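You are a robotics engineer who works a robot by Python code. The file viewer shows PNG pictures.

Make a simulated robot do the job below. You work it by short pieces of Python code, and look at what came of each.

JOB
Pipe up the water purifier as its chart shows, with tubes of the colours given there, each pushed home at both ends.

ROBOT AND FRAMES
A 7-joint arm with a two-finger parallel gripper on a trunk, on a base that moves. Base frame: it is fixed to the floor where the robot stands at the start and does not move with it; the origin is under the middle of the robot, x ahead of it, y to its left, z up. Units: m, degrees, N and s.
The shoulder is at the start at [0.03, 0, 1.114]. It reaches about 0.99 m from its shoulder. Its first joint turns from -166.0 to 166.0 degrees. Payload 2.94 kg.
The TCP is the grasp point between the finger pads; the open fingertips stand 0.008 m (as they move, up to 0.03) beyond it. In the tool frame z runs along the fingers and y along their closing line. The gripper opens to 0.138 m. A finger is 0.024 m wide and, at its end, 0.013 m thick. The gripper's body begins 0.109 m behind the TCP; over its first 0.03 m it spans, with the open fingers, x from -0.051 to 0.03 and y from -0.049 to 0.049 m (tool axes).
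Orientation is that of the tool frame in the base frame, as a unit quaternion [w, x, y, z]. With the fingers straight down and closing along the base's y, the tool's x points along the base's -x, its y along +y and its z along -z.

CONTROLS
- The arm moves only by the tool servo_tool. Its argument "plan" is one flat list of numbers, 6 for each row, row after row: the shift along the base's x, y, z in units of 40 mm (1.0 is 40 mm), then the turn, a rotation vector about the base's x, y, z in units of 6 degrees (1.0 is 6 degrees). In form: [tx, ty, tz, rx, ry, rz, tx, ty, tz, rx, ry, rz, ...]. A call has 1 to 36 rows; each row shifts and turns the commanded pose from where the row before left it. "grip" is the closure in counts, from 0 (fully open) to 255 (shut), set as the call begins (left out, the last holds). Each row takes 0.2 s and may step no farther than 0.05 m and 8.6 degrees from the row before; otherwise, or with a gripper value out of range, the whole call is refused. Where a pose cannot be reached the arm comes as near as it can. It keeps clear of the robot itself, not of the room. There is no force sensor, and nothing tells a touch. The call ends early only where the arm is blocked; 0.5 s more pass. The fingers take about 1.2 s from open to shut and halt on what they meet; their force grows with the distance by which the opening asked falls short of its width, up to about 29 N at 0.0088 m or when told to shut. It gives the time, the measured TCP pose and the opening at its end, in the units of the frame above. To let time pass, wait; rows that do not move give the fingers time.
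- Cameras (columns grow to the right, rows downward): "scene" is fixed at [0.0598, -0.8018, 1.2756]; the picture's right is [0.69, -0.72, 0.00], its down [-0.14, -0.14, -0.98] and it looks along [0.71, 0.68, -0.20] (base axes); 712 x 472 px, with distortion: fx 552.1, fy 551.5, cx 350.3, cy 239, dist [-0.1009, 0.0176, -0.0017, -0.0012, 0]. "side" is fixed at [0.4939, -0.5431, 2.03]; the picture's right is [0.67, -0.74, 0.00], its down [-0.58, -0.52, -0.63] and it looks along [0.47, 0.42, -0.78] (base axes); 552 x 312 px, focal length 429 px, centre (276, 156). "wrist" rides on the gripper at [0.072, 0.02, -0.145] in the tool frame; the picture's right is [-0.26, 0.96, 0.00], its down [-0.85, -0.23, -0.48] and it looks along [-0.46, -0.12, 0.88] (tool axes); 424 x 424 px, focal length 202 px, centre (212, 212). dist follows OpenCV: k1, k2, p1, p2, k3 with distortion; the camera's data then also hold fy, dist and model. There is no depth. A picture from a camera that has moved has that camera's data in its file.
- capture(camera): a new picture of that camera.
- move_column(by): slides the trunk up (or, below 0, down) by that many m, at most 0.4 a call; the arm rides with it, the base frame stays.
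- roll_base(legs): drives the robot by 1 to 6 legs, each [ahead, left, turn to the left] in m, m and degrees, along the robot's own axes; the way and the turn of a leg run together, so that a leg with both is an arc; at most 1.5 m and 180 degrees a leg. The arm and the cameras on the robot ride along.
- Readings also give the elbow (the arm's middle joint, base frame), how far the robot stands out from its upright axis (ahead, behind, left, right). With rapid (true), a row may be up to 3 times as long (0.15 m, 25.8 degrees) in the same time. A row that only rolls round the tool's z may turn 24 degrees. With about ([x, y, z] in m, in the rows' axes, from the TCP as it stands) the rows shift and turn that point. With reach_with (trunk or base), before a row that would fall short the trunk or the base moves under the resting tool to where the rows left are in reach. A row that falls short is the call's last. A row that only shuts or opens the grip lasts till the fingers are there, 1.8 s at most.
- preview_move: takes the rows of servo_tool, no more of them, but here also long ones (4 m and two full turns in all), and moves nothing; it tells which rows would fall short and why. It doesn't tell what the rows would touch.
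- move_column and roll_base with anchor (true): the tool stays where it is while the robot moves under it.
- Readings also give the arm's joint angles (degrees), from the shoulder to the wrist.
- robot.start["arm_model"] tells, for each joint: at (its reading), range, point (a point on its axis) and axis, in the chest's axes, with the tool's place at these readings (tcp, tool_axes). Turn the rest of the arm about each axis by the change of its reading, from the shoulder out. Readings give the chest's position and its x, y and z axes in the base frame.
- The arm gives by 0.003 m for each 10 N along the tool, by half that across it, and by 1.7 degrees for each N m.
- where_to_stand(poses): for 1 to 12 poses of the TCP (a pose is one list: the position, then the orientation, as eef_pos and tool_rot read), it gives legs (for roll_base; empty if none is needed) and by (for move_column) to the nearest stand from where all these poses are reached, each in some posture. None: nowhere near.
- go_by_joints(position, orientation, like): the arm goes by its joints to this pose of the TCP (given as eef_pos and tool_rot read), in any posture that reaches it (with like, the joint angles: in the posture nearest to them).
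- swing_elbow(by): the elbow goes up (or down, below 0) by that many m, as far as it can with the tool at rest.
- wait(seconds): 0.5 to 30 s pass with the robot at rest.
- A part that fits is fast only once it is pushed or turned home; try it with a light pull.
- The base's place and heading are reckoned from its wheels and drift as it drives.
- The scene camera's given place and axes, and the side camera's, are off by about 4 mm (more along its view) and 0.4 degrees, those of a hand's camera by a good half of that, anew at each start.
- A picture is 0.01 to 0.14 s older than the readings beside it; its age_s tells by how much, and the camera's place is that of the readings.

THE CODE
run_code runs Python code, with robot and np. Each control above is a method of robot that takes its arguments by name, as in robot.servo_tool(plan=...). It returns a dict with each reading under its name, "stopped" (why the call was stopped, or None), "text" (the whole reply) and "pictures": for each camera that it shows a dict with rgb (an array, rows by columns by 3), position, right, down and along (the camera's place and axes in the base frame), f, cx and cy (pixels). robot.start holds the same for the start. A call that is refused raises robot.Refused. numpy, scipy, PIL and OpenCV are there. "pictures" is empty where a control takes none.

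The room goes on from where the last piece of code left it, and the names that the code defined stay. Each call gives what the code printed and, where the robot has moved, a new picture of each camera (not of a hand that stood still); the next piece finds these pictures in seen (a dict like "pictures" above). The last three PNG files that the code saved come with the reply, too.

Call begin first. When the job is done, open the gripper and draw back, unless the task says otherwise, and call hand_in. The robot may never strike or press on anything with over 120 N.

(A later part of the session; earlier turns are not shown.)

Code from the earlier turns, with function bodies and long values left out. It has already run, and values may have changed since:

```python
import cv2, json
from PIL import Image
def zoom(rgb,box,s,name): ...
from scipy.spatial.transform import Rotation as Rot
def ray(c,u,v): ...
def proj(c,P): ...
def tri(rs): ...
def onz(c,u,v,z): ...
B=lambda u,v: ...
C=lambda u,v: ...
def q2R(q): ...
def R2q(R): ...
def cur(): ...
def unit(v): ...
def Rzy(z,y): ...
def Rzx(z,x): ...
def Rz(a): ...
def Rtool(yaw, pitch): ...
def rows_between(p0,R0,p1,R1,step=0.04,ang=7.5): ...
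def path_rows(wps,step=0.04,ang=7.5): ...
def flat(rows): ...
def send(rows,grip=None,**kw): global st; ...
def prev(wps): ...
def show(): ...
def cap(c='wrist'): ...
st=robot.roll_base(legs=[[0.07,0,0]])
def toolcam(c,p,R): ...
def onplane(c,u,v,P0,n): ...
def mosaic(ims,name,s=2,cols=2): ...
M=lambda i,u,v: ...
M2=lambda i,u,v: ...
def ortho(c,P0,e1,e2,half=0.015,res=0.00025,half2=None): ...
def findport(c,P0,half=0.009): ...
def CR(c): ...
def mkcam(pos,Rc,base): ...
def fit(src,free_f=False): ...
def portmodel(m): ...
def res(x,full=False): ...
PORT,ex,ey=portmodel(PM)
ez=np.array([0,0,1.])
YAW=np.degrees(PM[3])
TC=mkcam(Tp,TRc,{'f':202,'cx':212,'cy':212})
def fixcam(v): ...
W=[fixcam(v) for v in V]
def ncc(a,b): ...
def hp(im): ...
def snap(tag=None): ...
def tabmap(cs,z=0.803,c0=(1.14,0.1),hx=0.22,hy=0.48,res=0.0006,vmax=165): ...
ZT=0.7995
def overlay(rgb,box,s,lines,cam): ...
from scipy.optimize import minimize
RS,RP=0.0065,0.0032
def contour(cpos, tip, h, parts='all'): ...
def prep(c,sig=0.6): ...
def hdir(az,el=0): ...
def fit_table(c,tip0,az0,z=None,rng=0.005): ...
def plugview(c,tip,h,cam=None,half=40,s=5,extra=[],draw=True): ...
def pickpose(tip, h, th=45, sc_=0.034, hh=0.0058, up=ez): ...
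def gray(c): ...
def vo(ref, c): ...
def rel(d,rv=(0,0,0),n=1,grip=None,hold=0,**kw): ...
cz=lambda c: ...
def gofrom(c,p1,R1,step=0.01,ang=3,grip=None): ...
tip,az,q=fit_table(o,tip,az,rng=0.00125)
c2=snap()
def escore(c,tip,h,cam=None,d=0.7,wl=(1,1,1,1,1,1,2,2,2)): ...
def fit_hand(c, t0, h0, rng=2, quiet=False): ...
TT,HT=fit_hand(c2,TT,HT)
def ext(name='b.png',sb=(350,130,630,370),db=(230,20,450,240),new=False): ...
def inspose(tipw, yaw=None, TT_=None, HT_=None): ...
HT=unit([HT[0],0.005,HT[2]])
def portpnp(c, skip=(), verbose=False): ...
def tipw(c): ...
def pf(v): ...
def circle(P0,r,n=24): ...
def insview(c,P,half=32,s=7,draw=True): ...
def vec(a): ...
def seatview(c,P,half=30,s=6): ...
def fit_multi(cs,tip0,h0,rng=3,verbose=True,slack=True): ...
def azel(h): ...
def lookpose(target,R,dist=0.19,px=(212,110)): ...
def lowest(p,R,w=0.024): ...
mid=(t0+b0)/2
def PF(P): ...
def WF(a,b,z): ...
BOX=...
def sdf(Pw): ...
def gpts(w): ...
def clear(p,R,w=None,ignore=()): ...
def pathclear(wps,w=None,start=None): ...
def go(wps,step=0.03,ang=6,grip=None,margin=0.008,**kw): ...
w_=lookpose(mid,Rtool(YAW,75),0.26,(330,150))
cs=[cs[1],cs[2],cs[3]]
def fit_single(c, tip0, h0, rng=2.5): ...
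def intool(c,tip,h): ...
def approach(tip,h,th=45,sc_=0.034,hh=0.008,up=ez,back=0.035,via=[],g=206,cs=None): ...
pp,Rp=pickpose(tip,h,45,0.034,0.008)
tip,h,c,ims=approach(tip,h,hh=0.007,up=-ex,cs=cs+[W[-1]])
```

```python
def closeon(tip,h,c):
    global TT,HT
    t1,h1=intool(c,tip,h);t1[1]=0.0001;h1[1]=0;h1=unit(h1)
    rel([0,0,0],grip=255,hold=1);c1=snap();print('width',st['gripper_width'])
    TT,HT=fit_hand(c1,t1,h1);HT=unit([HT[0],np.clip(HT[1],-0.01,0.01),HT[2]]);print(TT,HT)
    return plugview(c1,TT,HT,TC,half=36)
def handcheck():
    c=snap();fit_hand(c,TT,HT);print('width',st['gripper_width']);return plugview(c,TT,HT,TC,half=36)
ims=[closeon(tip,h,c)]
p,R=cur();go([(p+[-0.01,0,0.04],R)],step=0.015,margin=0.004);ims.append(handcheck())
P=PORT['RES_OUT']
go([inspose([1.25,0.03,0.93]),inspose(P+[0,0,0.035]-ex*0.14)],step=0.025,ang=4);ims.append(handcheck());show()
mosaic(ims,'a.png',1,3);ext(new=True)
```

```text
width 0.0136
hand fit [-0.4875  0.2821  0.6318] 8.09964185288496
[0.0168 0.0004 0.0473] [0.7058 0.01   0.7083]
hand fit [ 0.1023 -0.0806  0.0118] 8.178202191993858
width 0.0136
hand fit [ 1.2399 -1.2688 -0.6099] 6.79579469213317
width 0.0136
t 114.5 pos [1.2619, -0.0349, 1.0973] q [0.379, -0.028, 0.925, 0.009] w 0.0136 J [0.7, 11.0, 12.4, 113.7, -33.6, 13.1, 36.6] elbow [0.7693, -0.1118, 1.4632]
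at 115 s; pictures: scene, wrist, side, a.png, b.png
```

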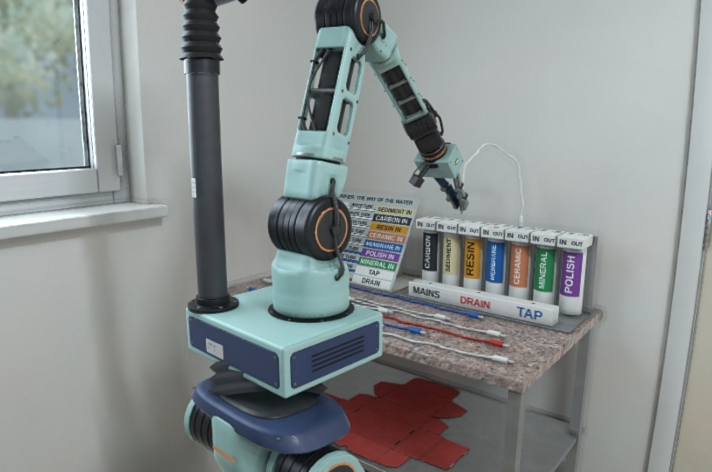

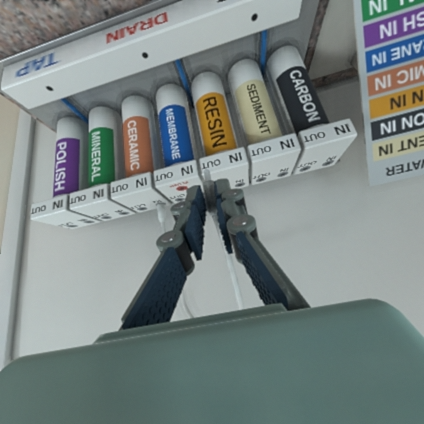

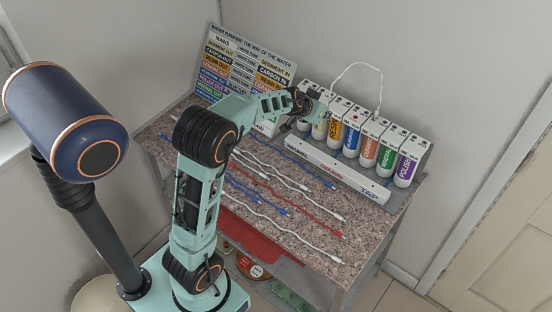

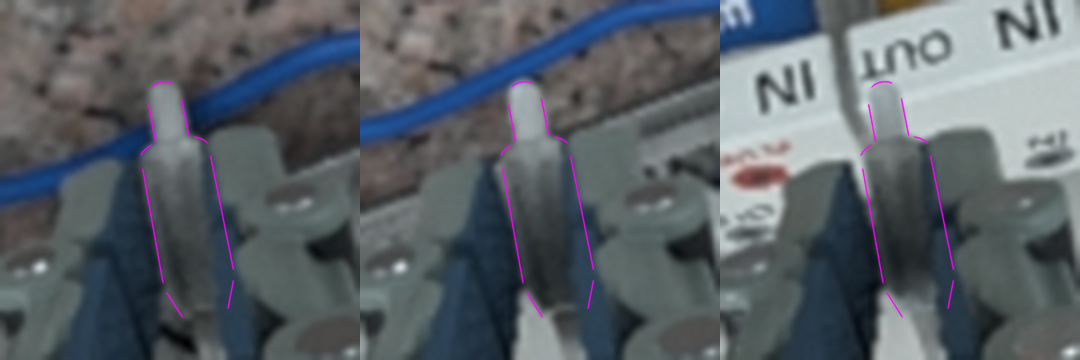

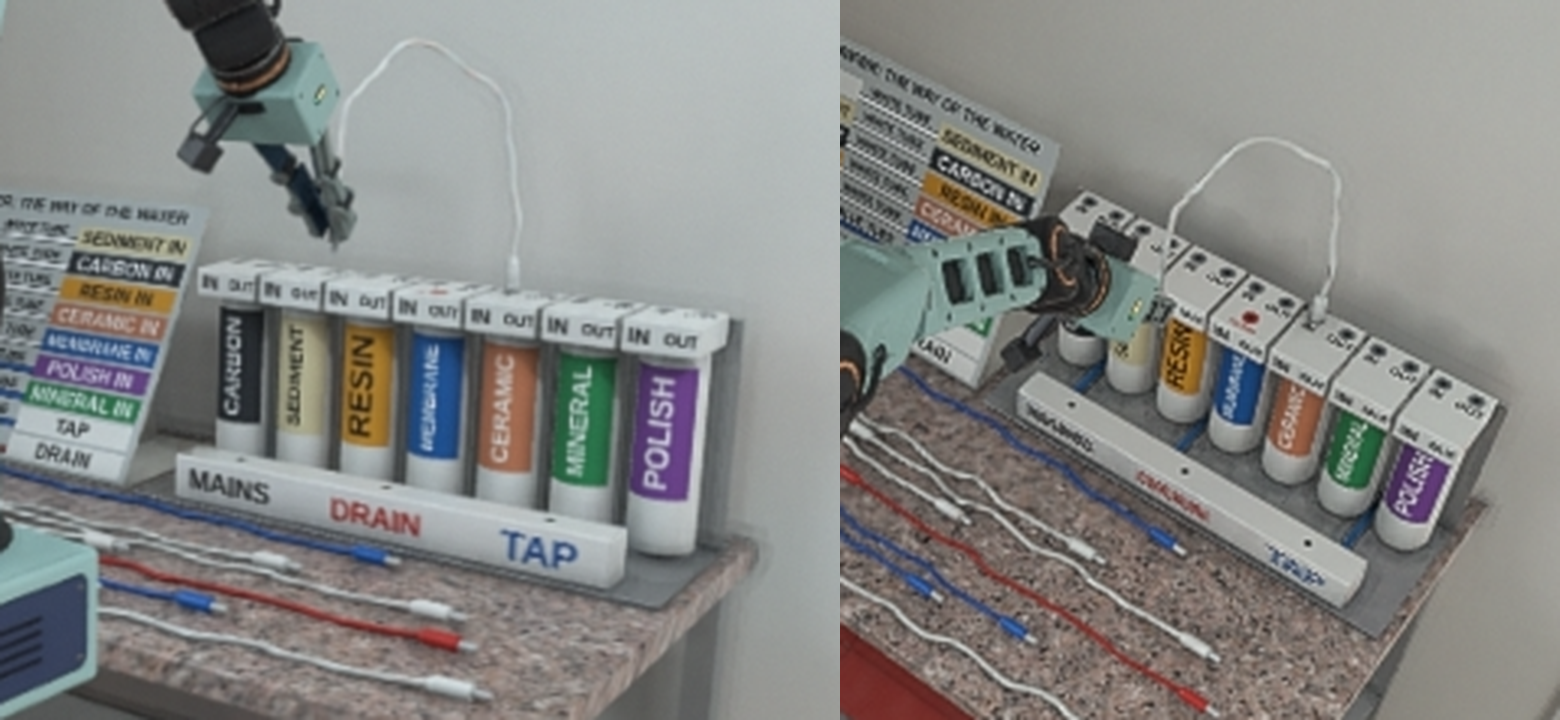

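```python
FILLED=['CER_IN']
def meas(k):
    c=portpnp(snap(),skip=FILLED+[k]);return c,pf(tipw(c)-PORT[k])
def align(k,bias=(0.5,0.2),yaw=None,via=[]):
    P=PORT[k]
    go(via+[inspose(P+[0,0,0.03],yaw),inspose(P+[0,0,0.012],yaw)],step=0.015,ang=4,margin=0.005)
    c,e=meas(k);print('hover',e,c['R']@HT);ims=[insview(c,P,26)]
    hw=c['R']@HT;rv=np.degrees(np.cross(hw,-ez))
    rel(vec([bias[0]-e[0],bias[1]-e[1],4-e[2]]),rv,n=3,about=[float(x) for x in c['R']@TT])
    for i in range(3):
        c,e=meas(k);print('near',e)
        if np.hypot(e[0]-bias[0],e[1]-bias[1])<0.7:break
        rel(vec([0.8*(bias[0]-e[0]),0.8*(bias[1]-e[1]),0]),n=1)
    ims+=[insview(c,P,26),insview(c,P,26,draw=False)]
    return c,e,ims
def push(k,e):
    global cmdz
    P=PORT[k];cmdz=e[2];ims=[];seated=False
    for dz in[cmdz+2,4,4,4,3,2,2,2,2,2]:
        rel(vec([0,0,-dz]),n=2);cmdz-=dz
        c,e=meas(k);print('cmd %.1f'%cmdz,e.round(1),(c['R']@HT).round(3)[:2]);ims.append(insview(c,P,20,7,draw=False))
        if cmdz<-5 and e[2]>-2.2:print('not entering');break
        if e[2]<-13.3:
            if seated:break
            seated=True
    return c,e,ims,seated
c,e,ims=align('RES_OUT')
c,e,im2,ok=push('RES_OUT',e)
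mosaic(ims,'a.png',1,3);mosaic(im2,'b.png',1,5)
```

```text
hover [-0.1615  0.5378 10.6651] [ 0.0074 -0.001  -1.    ]
near [-0.2074 -0.0001  4.5943]
near [ 0.6318 -0.2432  4.244 ]
cmd -2.0 [ 0.3  0.2 -1.7] [0.001 0.005]
cmd -6.0 [ 1.   0.3 -3.4] [0.002 0.005]
cmd -10.0 [ 1.4  0.2 -6.9] [0.002 0.001]
cmd -14.0 [ 1.6  0.3 -7. ] [0.01  0.003]
cmd -17.0 [ 1.7  0.3 -7.6] [0.014 0.004]
cmd -19.0 [ 2.   0.3 -8.4] [0.019 0.004]
cmd -21.0 [ 2.1  0.3 -8.8] [0.021 0.003]
cmd -23.0 [ 2.5  0.5 -9.4] [0.024 0.003]
cmd -25.0 [ 2.8  0.5 -9.8] [0.028 0.004]
cmd -27.0 [  3.    0.5 -11. ] [0.029 0.003]
at 127 s; pictures: scene, wrist, side, a.png, b.png
```

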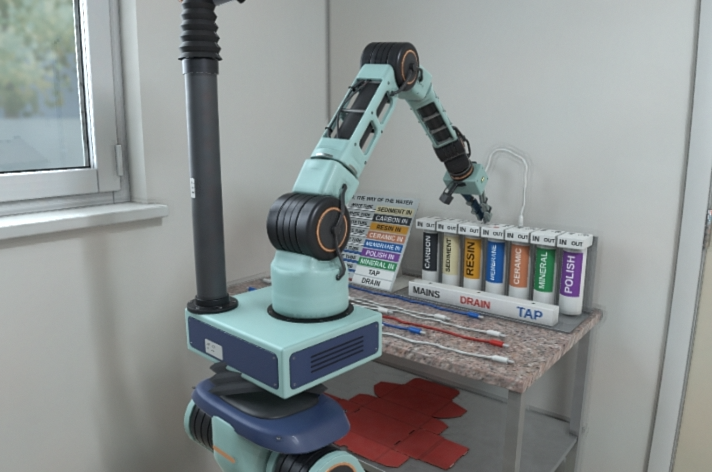

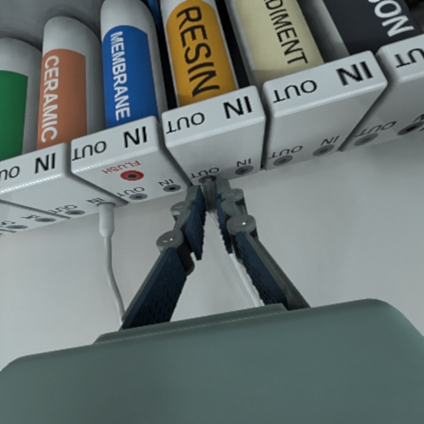

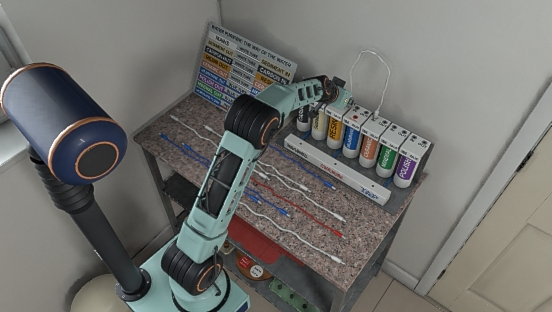

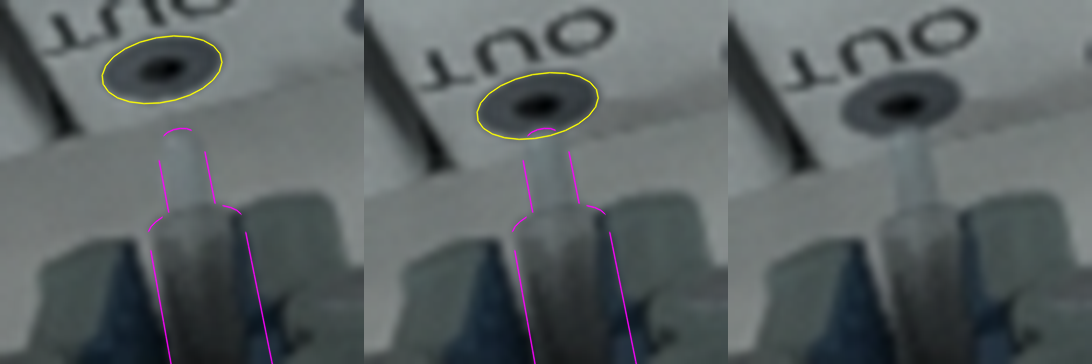

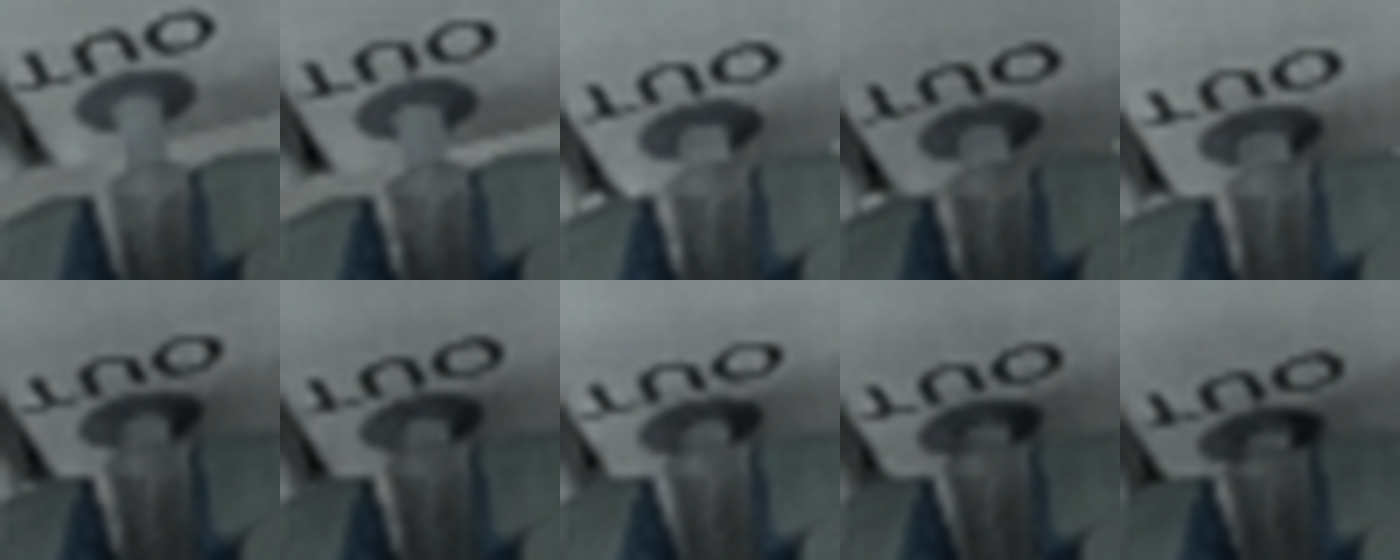

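```python
k='RES_OUT';ims=[]
for dz in(8,5,3):
    rel(vec([0,0,dz]),n=2);cmdz+=dz
    c,e=meas(k);print('cmd %.1f'%cmdz,e.round(1),(c['R']@HT).round(3)[:2])
ims=[plugview(c,TT,HT,TC,36,7),plugview(c,TT,HT,TC,36,7,draw=False),plugview(c,P+[0,0,-0.008],-ez,None,36,7)]
mosaic(ims,'a.png',1,3)
```

```text
cmd -19.0 [  1.7   0.3 -14.4] [0.011 0.001]
cmd -14.0 [  1.4   0.4 -14.4] [0.002 0.002]
cmd -11.0 [  1.1   0.3 -14.4] [-0.006  0.001]
at 129 s; pictures: scene, wrist, side, a.png
```

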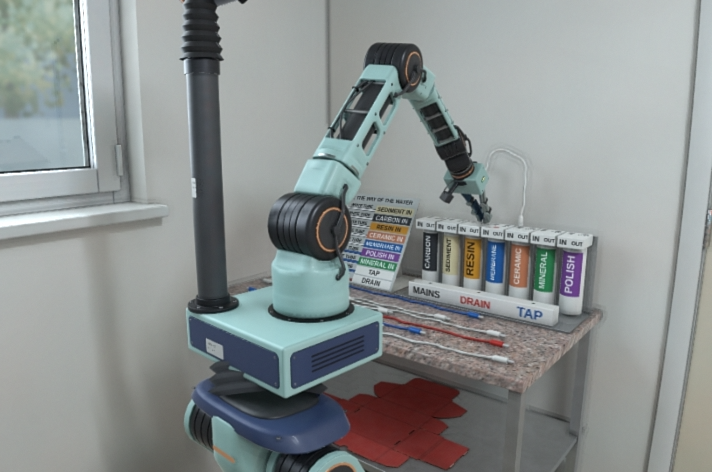

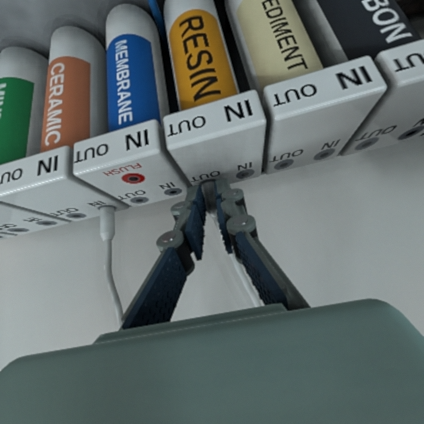

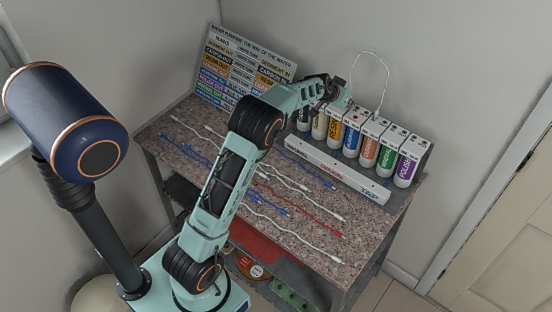

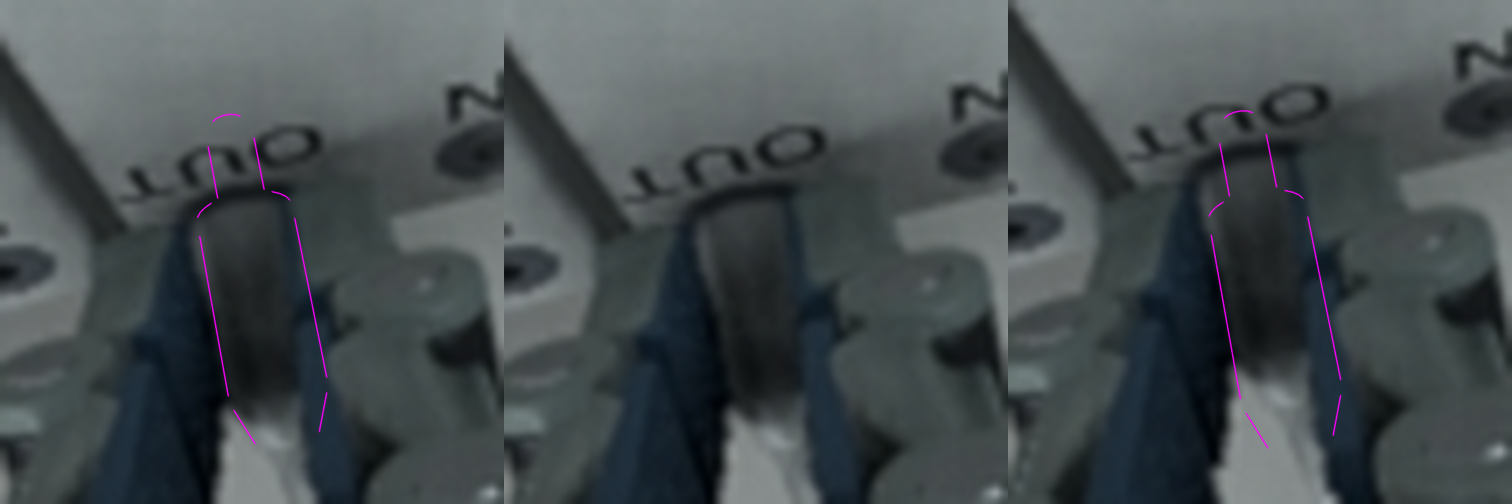

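```python
def release(k,e,back=120):
    global cmdz
    rel(vec([0,0,e[2]-cmdz]),n=2)
    rel([0,0,0],grip=212)
    R=cur()[1];f=unit(R[:,2]*[1,1,0])
    rel(-f*0.03+[0,0,0.012],n=4)
    FILLED.append(k)
    c=portpnp(snap(),skip=FILLED);im=seatview(c,PORT[k])
    rel(-f*back*1e-3+[0,0,0.03],n=5)
    return im
Image.fromarray(release('RES_OUT',e)).save('a.png')
tip=np.array([1.243,-0.137,ZT+RS]);az=-88
pp,Rp=pickpose(tip,hdir(az),sc_=0.036)
wps=[([1.2,-0.05,1.0],Rtool(45,95)),(pp+[-0.02,0,0.1],Rp),(pp+[0,0,0.025],Rp)]
print(prev(wps),pathclear(wps),clear(pp,Rp,0.025,ignore=['table']))
go(wps,grip=208,margin=0.005);show()
c=snap();tip,az,q=fit_table(c,tip,az);print(tip,az,q)
Image.fromarray(plugview(c,tip,hdir(az))).save('b.png')
```

```text
every row is in reach (0.0020171189797474082, 'bar', 8) (-0.0004263682696063389, 'bar', 9)
Traceback (most recent call last):
  File "code40", line 17, in <module>
    go(wps,grip=208,margin=0.005);show()
    ~~^^^^^^^^^^^^^^^^^^^^^^^^^^^
  File "code34", line 38, in go
    if wc[0]<m:raise RuntimeError('clearance %s'%(wc,))
               ^^^^^^^^^^^^^^^^^^^^^^^^^^^^^^^^^^^^^^^^
RuntimeError: clearance (0.0008035068822017655, 'bar', 8)
at 133 s; pictures: scene, wrist, side, a.png
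```

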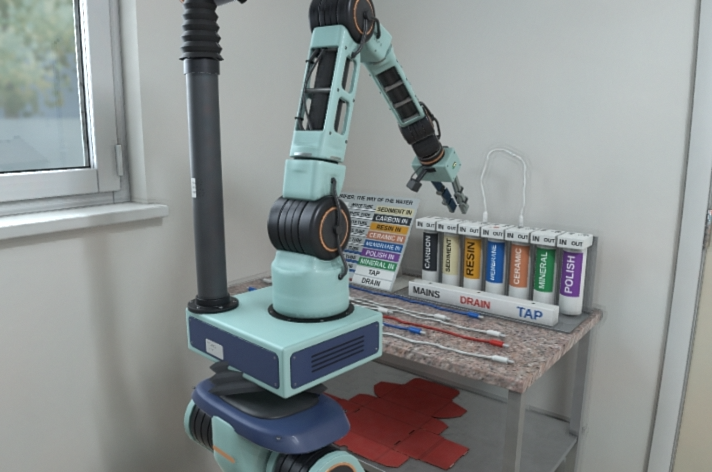

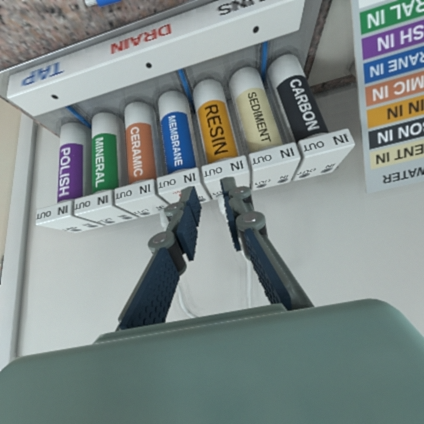

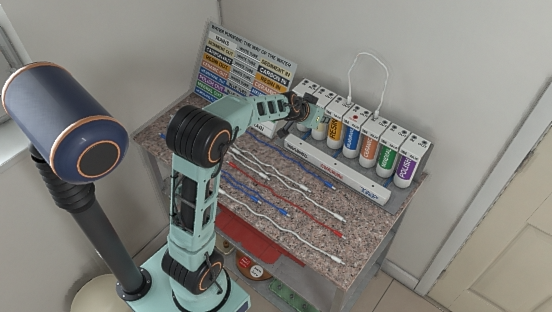

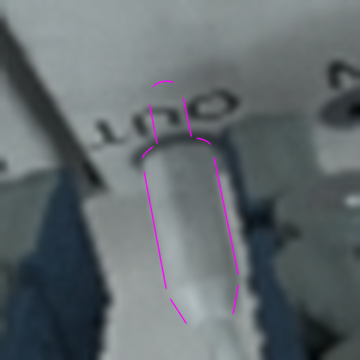

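```python
def hover_table(tip,az,g=208,off=np.zeros(3),via=[],sc_=0.036,th=45):
    pp,Rp=pickpose(np.array([tip[0],tip[1],ZT+RS]),hdir(az),th,sc_)
    go(via+[(pp+[-0.015,0,0.09],Rp),(pp+off+[0,0,0.022],Rp)],grip=g,margin=0.003)
    c=snap();tip,az,q=fit_table(c,tip,az);print('table fit',tip,az,q)
    return tip,az,c
def grab_table(tip,az,c,off=np.zeros(3),sc_=0.036,th=45):
    pp,Rp=pickpose(tip,hdir(az),th,sc_,0.006);pp=pp+off
    cl=clear(pp,Rp,ignore=['table']);assert cl[0]>0.002,cl
    gofrom(c,pp+[0,0,0.004],Rp,step=0.008)
    c=snap();tip,az,q=fit_table(c,tip,az,rng=0.00125);print('near',intool(c,tip,hdir(az))[0],'corner',cz(c)[2]-ZT)
    pp,Rp=pickpose(tip,hdir(az),th,sc_,0.0062);pp=pp+off
    gofrom(c,pp,Rp,step=0.004)
    c=snap();tip,az,q=fit_table(c,tip,az,rng=0.00125);print('down',intool(c,tip,hdir(az)),'corner',cz(c)[2]-ZT)
    ims=[plugview(c,tip,hdir(az),half=36),closeon(tip,hdir(az),c)]
    print('corner closed',cz(W[-1])[2]-ZT)
    rel([0,0,0.03]-0.005*ex,n=4);ims.append(handcheck())
    return ims
off=-ex*0.0015
rel([0,0,0],grip=218)
tip,az,c=hover_table(tip,az,g=218,off=off-ex*0.002,via=[([1.2,-0.05,1.0],Rtool(45,95))]);show()
Image.fromarray(plugview(c,tip,hdir(az))).save('b.png')
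```

```text
table fit [ 1.2416 -0.1353  0.806 ] -90.32766513419934 6.4813069959732985
t 139.5 pos [1.2377, -0.0892, 0.8519] q [0.265, 0.665, -0.641, 0.277] w 0.02 J [-11.4, 61.5, 17.6, 74.2, -58.9, 78.4, -39.4] elbow [0.9954, -0.0441, 1.2587]
at 139 s; pictures: scene, wrist, side, b.png
```

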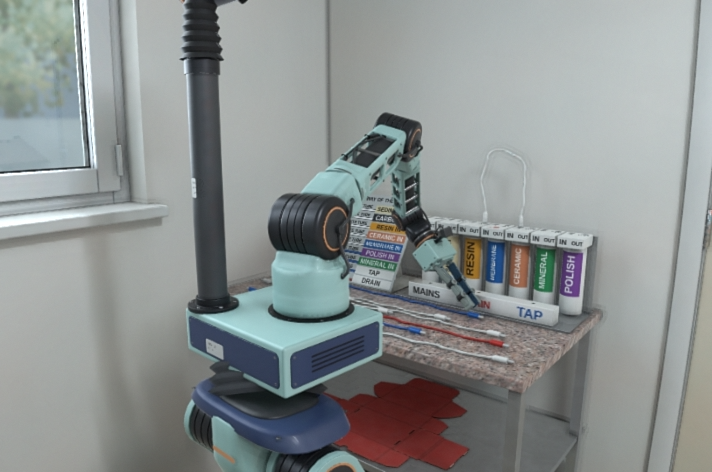

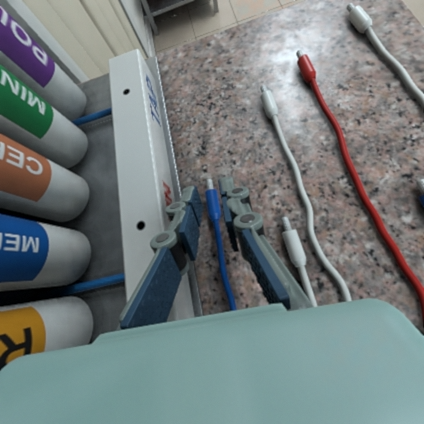

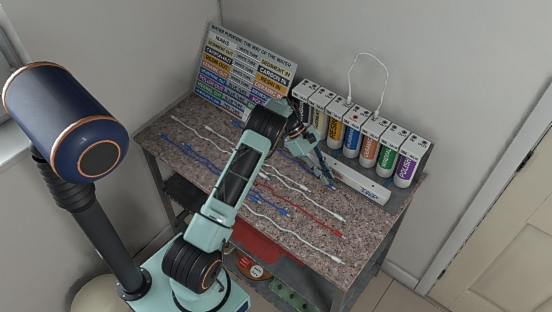

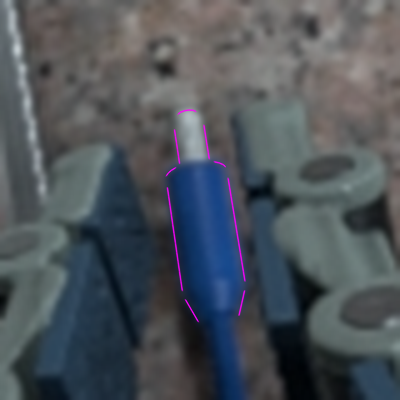

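```python
def grab_table(tip,az,c,off=np.zeros(3),sc_=0.036,th=45,azg=None):
    gp=lambda hh:pickpose(tip-hdir(az)*0.03+hdir(az if azg is None else azg)*0.03,hdir(az if azg is None else azg),th,sc_,hh)
    pp,Rp=gp(0.006);pp=pp+off
    cl=clear(pp,Rp,ignore=['table']);print(cl);assert cl[0]>0.002,cl
    gofrom(c,pp+[0,0,0.005],Rp,step=0.008)
    c=snap();tip,az,q=fit_table(c,tip,az,rng=0.00125);print('near',intool(c,tip,hdir(az))[0],'corner',cz(c)[2]-ZT)
    pp,Rp=gp(0.0062);pp=pp+off
    gofrom(c,pp,Rp,step=0.004)
    c=snap();tip,az,q=fit_table(c,tip,az,rng=0.00125);print('down',intool(c,tip,hdir(az)),'corner',cz(c)[2]-ZT)
    ims=[plugview(c,tip,hdir(az),half=36),closeon(tip,hdir(az),c)]
    print('corner closed',cz(W[-1])[2]-ZT)
    rel([0,0,0.03]-0.005*ex,n=4);ims.append(handcheck())
    return ims
ims=grab_table(tip,az,c,off=-ex*0.001,azg=-87)
mosaic(ims,'a.png',1,3)
```

```text
(0.003922738955581937, 'bar', 9)
near [ 0.0143 -0.      0.0538] corner 0.00472684127994738
down (array([0.0169, 0.0009, 0.0518]), array([0.7057, 0.061 , 0.7059])) corner 0.0014792848015051652
width 0.0138
hand fit [0.9505 2.2509 0.4707] 6.8006463948882
[0.0175 0.0024 0.0524] [0.707  0.01   0.7071]
corner closed 0.0015827963294156033
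hand fit [ 0.0089 -0.2671  0.9777] 7.150825242743059
width 0.0138
at 143 s; pictures: scene, wrist, side, a.png
```

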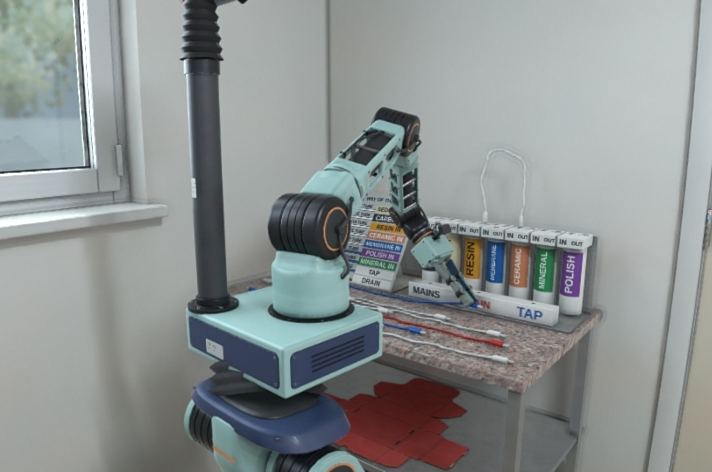

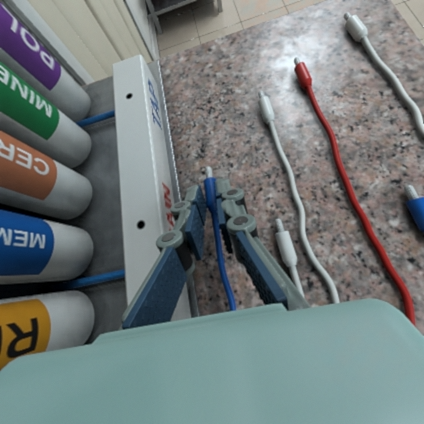

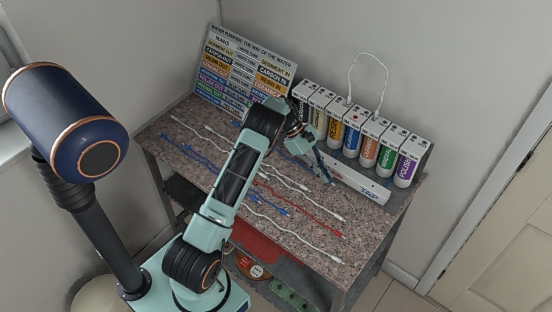

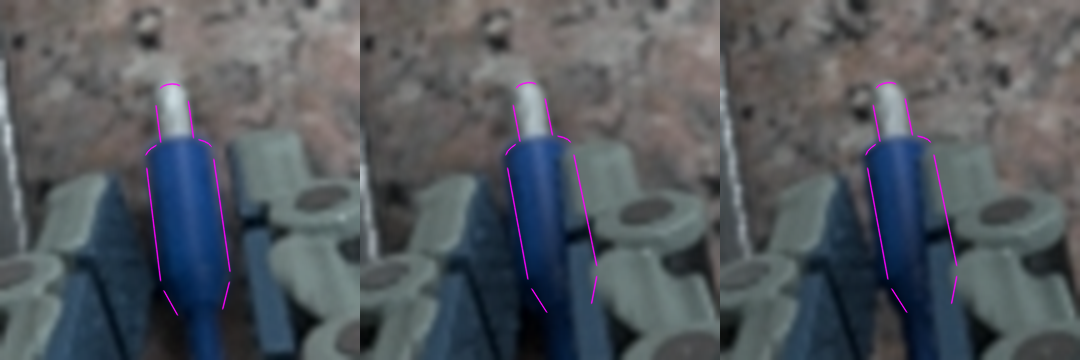

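```python
cr=lambda c:np.array(Image.fromarray((255*(c['rgb'][160:250,165:255]/255.)**0.7).astype(np.uint8)).resize((810,810),Image.BICUBIC))
mosaic([cr(c2),cr(W[-1])],'a.png',1,2)
```

```text
at 143 s; pictures: a.png
```

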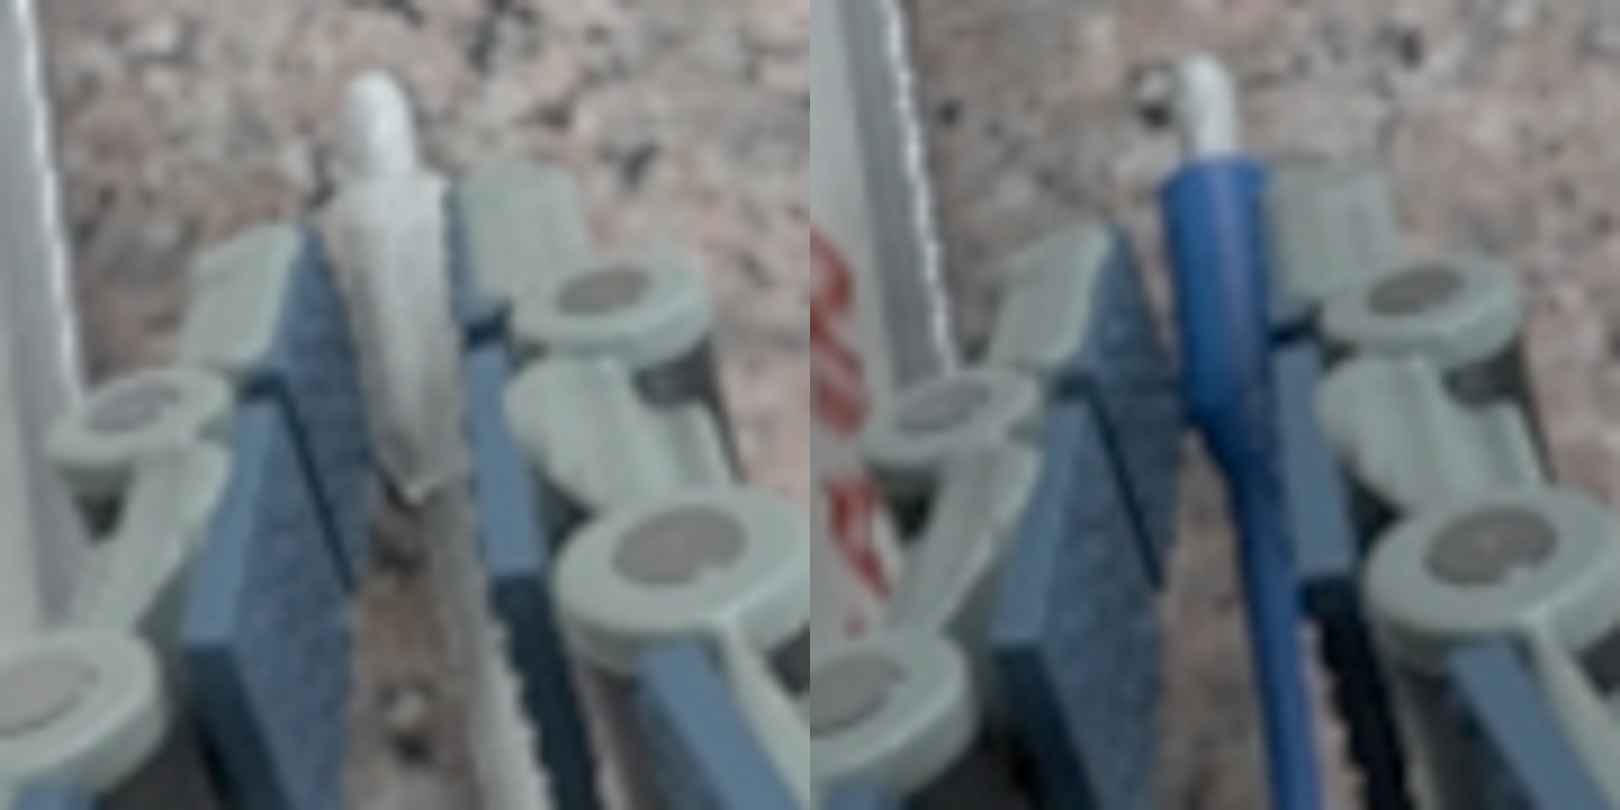

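```python
rel([0,0,-0.029]-0.010*ex,n=5)
rel([0,0,0],grip=210)
rel([0,0,0.02],n=3)
c=snap();t0=c['p']+c['R']@TT
tip,az,q=fit_table(c,t0,-90);print(tip,az,q)
i0=plugview(c,tip,hdir(az),half=36)
ims=grab_table(tip,az,c,sc_=0.035)
mosaic([i0]+ims,'a.png',1,4)
```

```text
[ 1.224  -0.1364  0.806 ] -92.32124523942652 6.601430680291988
(0.013302134473004166, 'bar', 9)
near [ 0.0128 -0.0007  0.0544] corner 0.006332192242515133
down (array([0.0169, 0.0006, 0.0504]), array([0.7026, 0.0023, 0.7116])) corner 0.0002799456168007808
width 0.0137
hand fit [0.3224 0.0243 0.0375] 6.701460186920594
[0.0171 0.0001 0.0507] [0.7026 0.0011 0.7116]
corner closed 0.0002843031773763771
hand fit [-0.0335  0.4276  0.0384] 6.936977303470758
width 0.0137
at 150 s; pictures: scene, wrist, side, a.png
```

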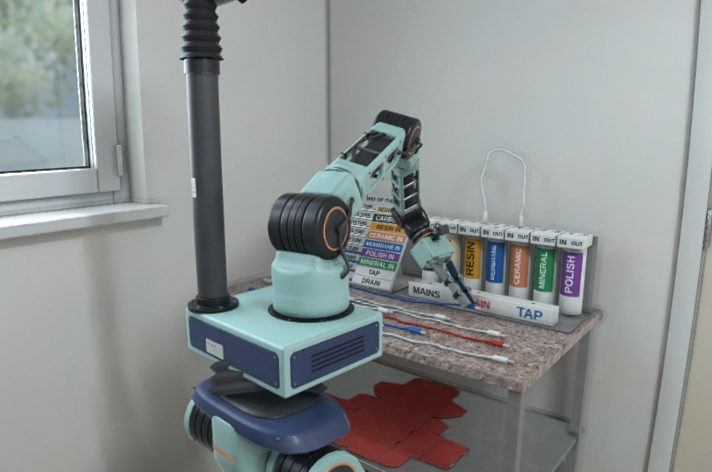

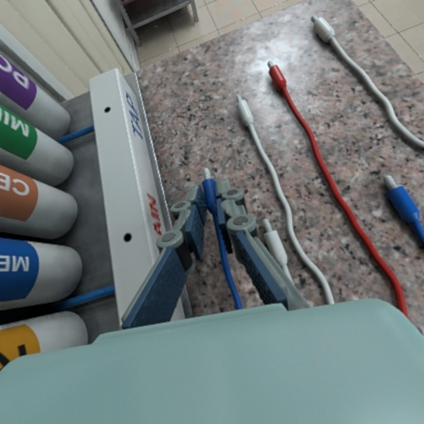

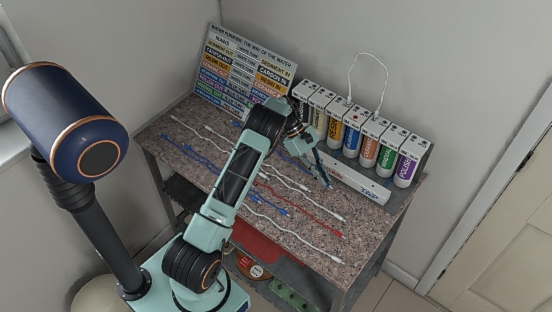

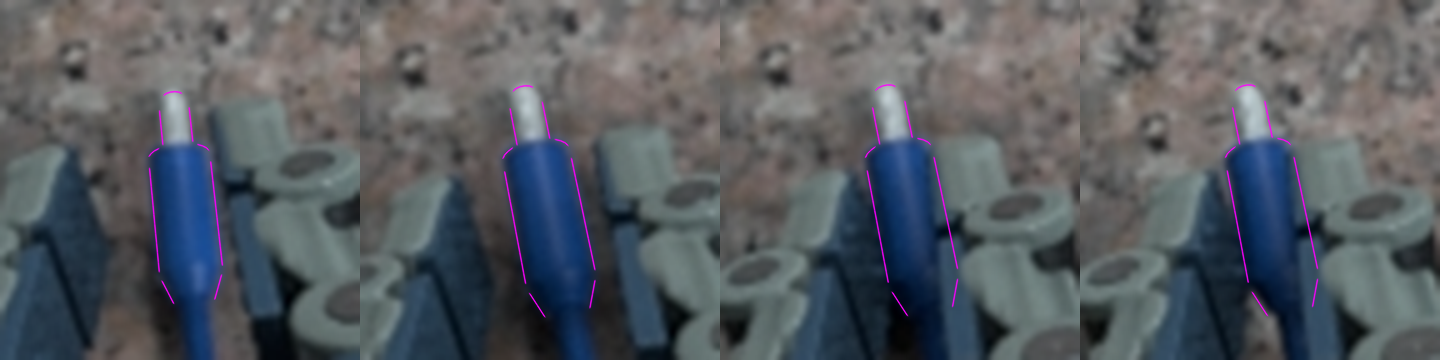

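```python
def lift_first(k,back=0.23):
    P=PORT[k];p,R=cur();yaw0=np.degrees(np.arctan2(-R[0,1],R[1,1]))
    pf_,Rf=inspose(P+[0,0,0.035]-ex*back)
    sg=np.sign(yaw0)
    p1=p+[0,0.04*sg,0.11];p2=np.array([min(p[0],pf_[0]+0.02),(p1[1]+0.07*sg+pf_[1])/2,1.05])
    p3=(p2+pf_)/2+[0,0,0.005]
    wps=[(p1,Rtool(yaw0,132)),(p2,Rtool(yaw0,100)),(p3,Rtool((yaw0+YAW)/2,70)),(pf_,Rf)]
    print(prev(wps));go(wps,step=0.025,ang=4.5);show()
TT[1]=0.0004
lift_first('POL_OUT')
i0=handcheck()
c,e,ims=align('POL_OUT')
mosaic([cv2.resize(i0,(364,364))]+ims,'a.png',1,4)
```

```text
every row is in reach
t 157.9 pos [1.187, -0.3212, 1.0982] q [0.382, -0.028, 0.924, 0.012] w 0.0137 J [70.9, 10.8, 41.6, 117.2, 47.7, 24.0, -75.2] elbow [0.718, -0.2003, 1.4644]
hand fit [-0.2339 -0.3539 -0.1554] 7.066148597464994
width 0.0137
hover [-0.2579  2.6961 11.1981] [-0.0053  0.0006 -1.    ]
near [ 1.4093 -1.2884  2.5928]
near [0.0671 0.2616 3.682 ]
at 164 s; pictures: scene, wrist, side, a.png
```

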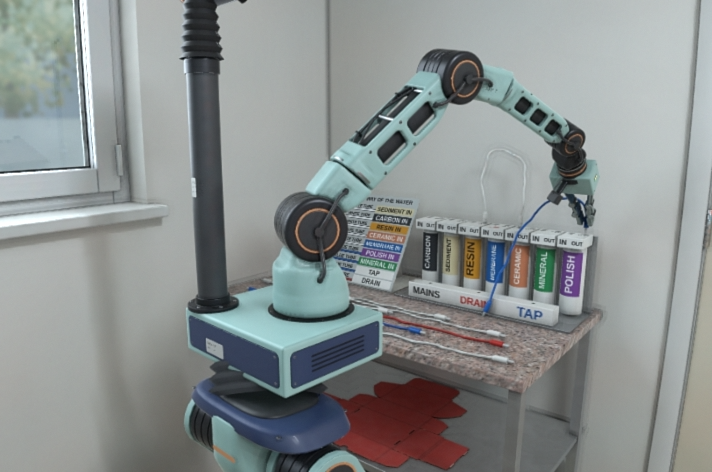

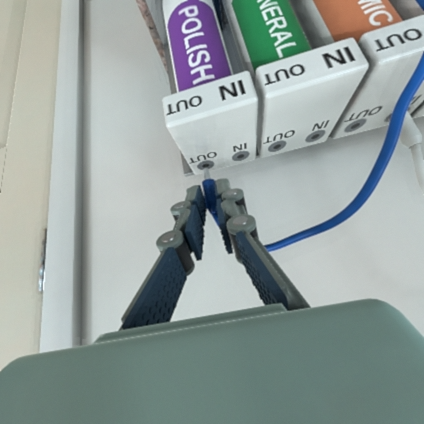

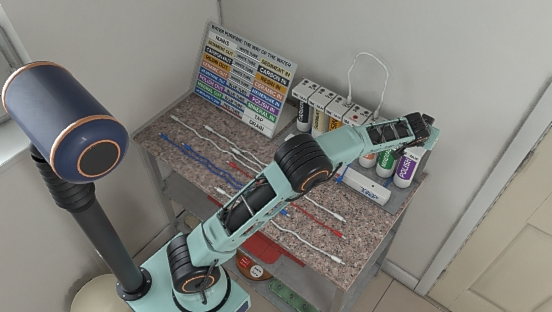

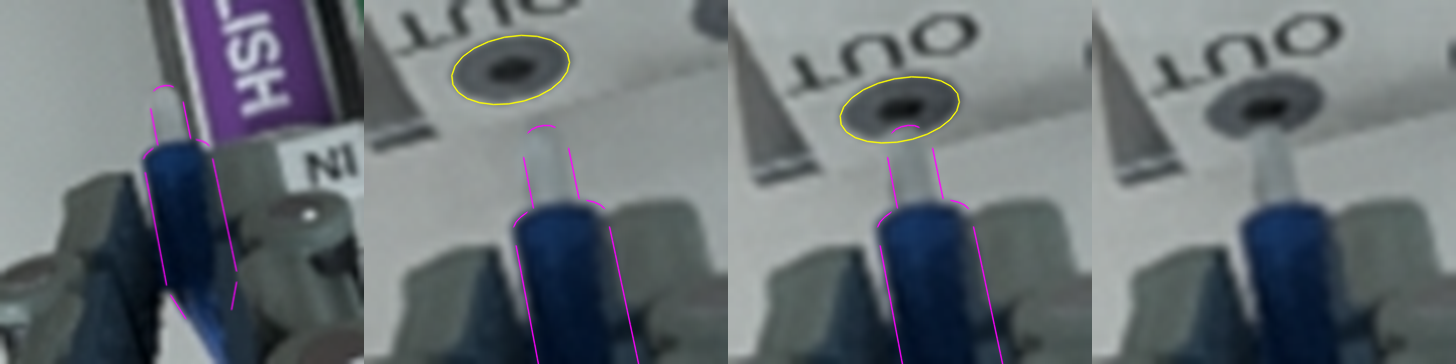

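```python
def stepto(z,x):
    global cmdz,cmdx
    f=unit(cur()[1][:,2]*[1,1,0])
    rel(f*(x-cmdx)*1e-3+ez*(z-cmdz)*1e-3,n=2);cmdz,cmdx=z,x
def push(k,e,ff=0.3,zs=(-2,-6,-10,-13,-16,-18,-20,-22,-24,-26),fresh=True):
    global cmdz,cmdx
    P=PORT[k];ims=[];seated=False
    if fresh:cmdz=e[2];cmdx=0
    for z in zs:
        stepto(z,-ff*max(0,e[2]-z-2.5) if z<-7 else 0)
        c,e=meas(k);print('cmd %.0f %.1f'%(cmdz,cmdx),e.round(1),(c['R']@HT).round(3)[:2],end=' | ');ims.append(insview(c,P,20,6,draw=False))
        if cmdz<-5 and e[2]>-2.2:print('not entering');break
        if e[2]<-13.3:
            if seated:break
            seated=True
    print()
    return c,e,ims,seated
def pulltest(k,e):
    stepto(e[2]+4,0);c,e2=meas(k);print('pull: cmd %.1f'%cmdz,e2.round(1));return c,e2,e2[2]-e[2]<0.7
c,e,im2,ok=push('POL_OUT',e)
if ok:
    c,e,ok=pulltest('POL_OUT',e);im2.append(insview(c,PORT['POL_OUT'],20,6,draw=False))
print(ok);mosaic(im2,'b.png',1,5)
```

```text
cmd -2 0.0 [-0.2 -0.1 -1.3] [ 0.003 -0.001] | cmd -6 0.0 [ 0.3  0.7 -4.2] [ 0.009 -0.001] | cmd -10 -1.0 [-0.3  0.7 -7.8] [ 0.01  -0.001] | cmd -13 -0.8 [-0.1  0.8 -8.2] [ 0.013 -0.002] | cmd -16 -1.6 [ 0.   0.8 -9.2] [ 0.017 -0.001] | cmd -18 -1.9 [ 0.2  0.7 -9.6] [ 0.021 -0.001] | cmd -20 -2.4 [ -0.6   0.7 -10.4] [ 0.024 -0.002] | cmd -22 -2.7 [ -0.8   0.8 -10.6] [ 0.025 -0.002] | cmd -24 -3.3 [ -0.8   0.7 -13.9] [ 0.024 -0.004] | cmd -26 -2.9 [ -0.7   0.7 -14.1] [ 0.024 -0.003] | 
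pull: cmd -10.1 [ -1.1   0.8 -14.2]
True
at 172 s; pictures: scene, wrist, side, b.png
```

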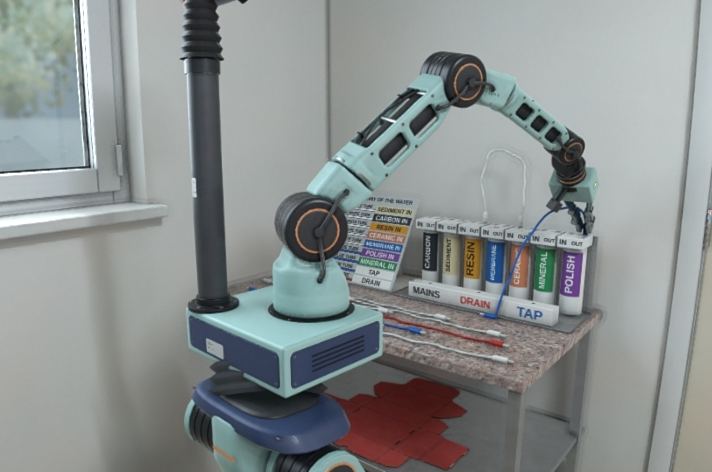

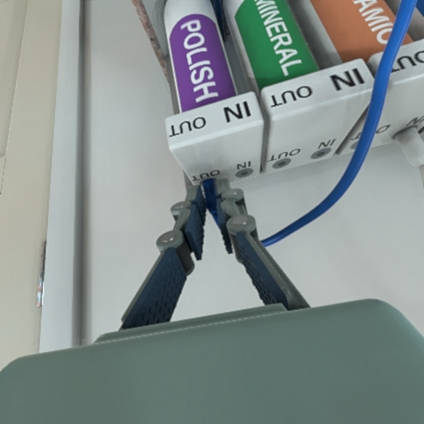

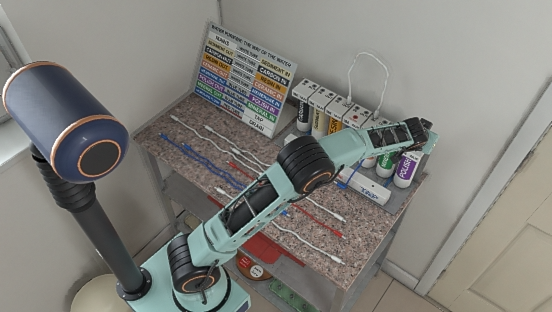

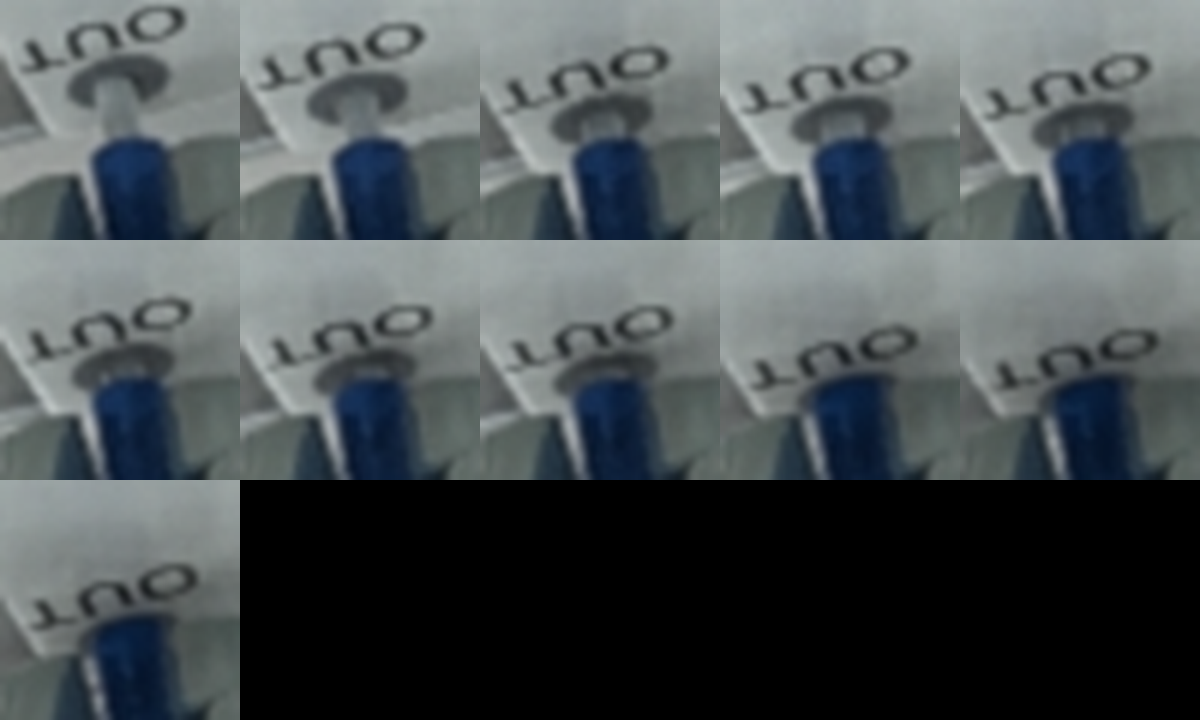

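```python
i0=release('POL_OUT',e)
mid=np.array([1.24,-0.13,0.81])
go([([1.19,-0.24,0.98],Rtool(YAW,70))])
w_=lookpose(mid,Rtool(YAW,80),0.25,(300,135));print(w_[0]);go([w_]);cs=[snap()]
Image.fromarray(i0).save('a.png');ext(new=True,sb=(400,180,620,350),db=(290,90,440,240))
```

```text
[ 1.2472 -0.2337  0.8977]
at 180 s; pictures: scene, wrist, side, a.png, b.png
```

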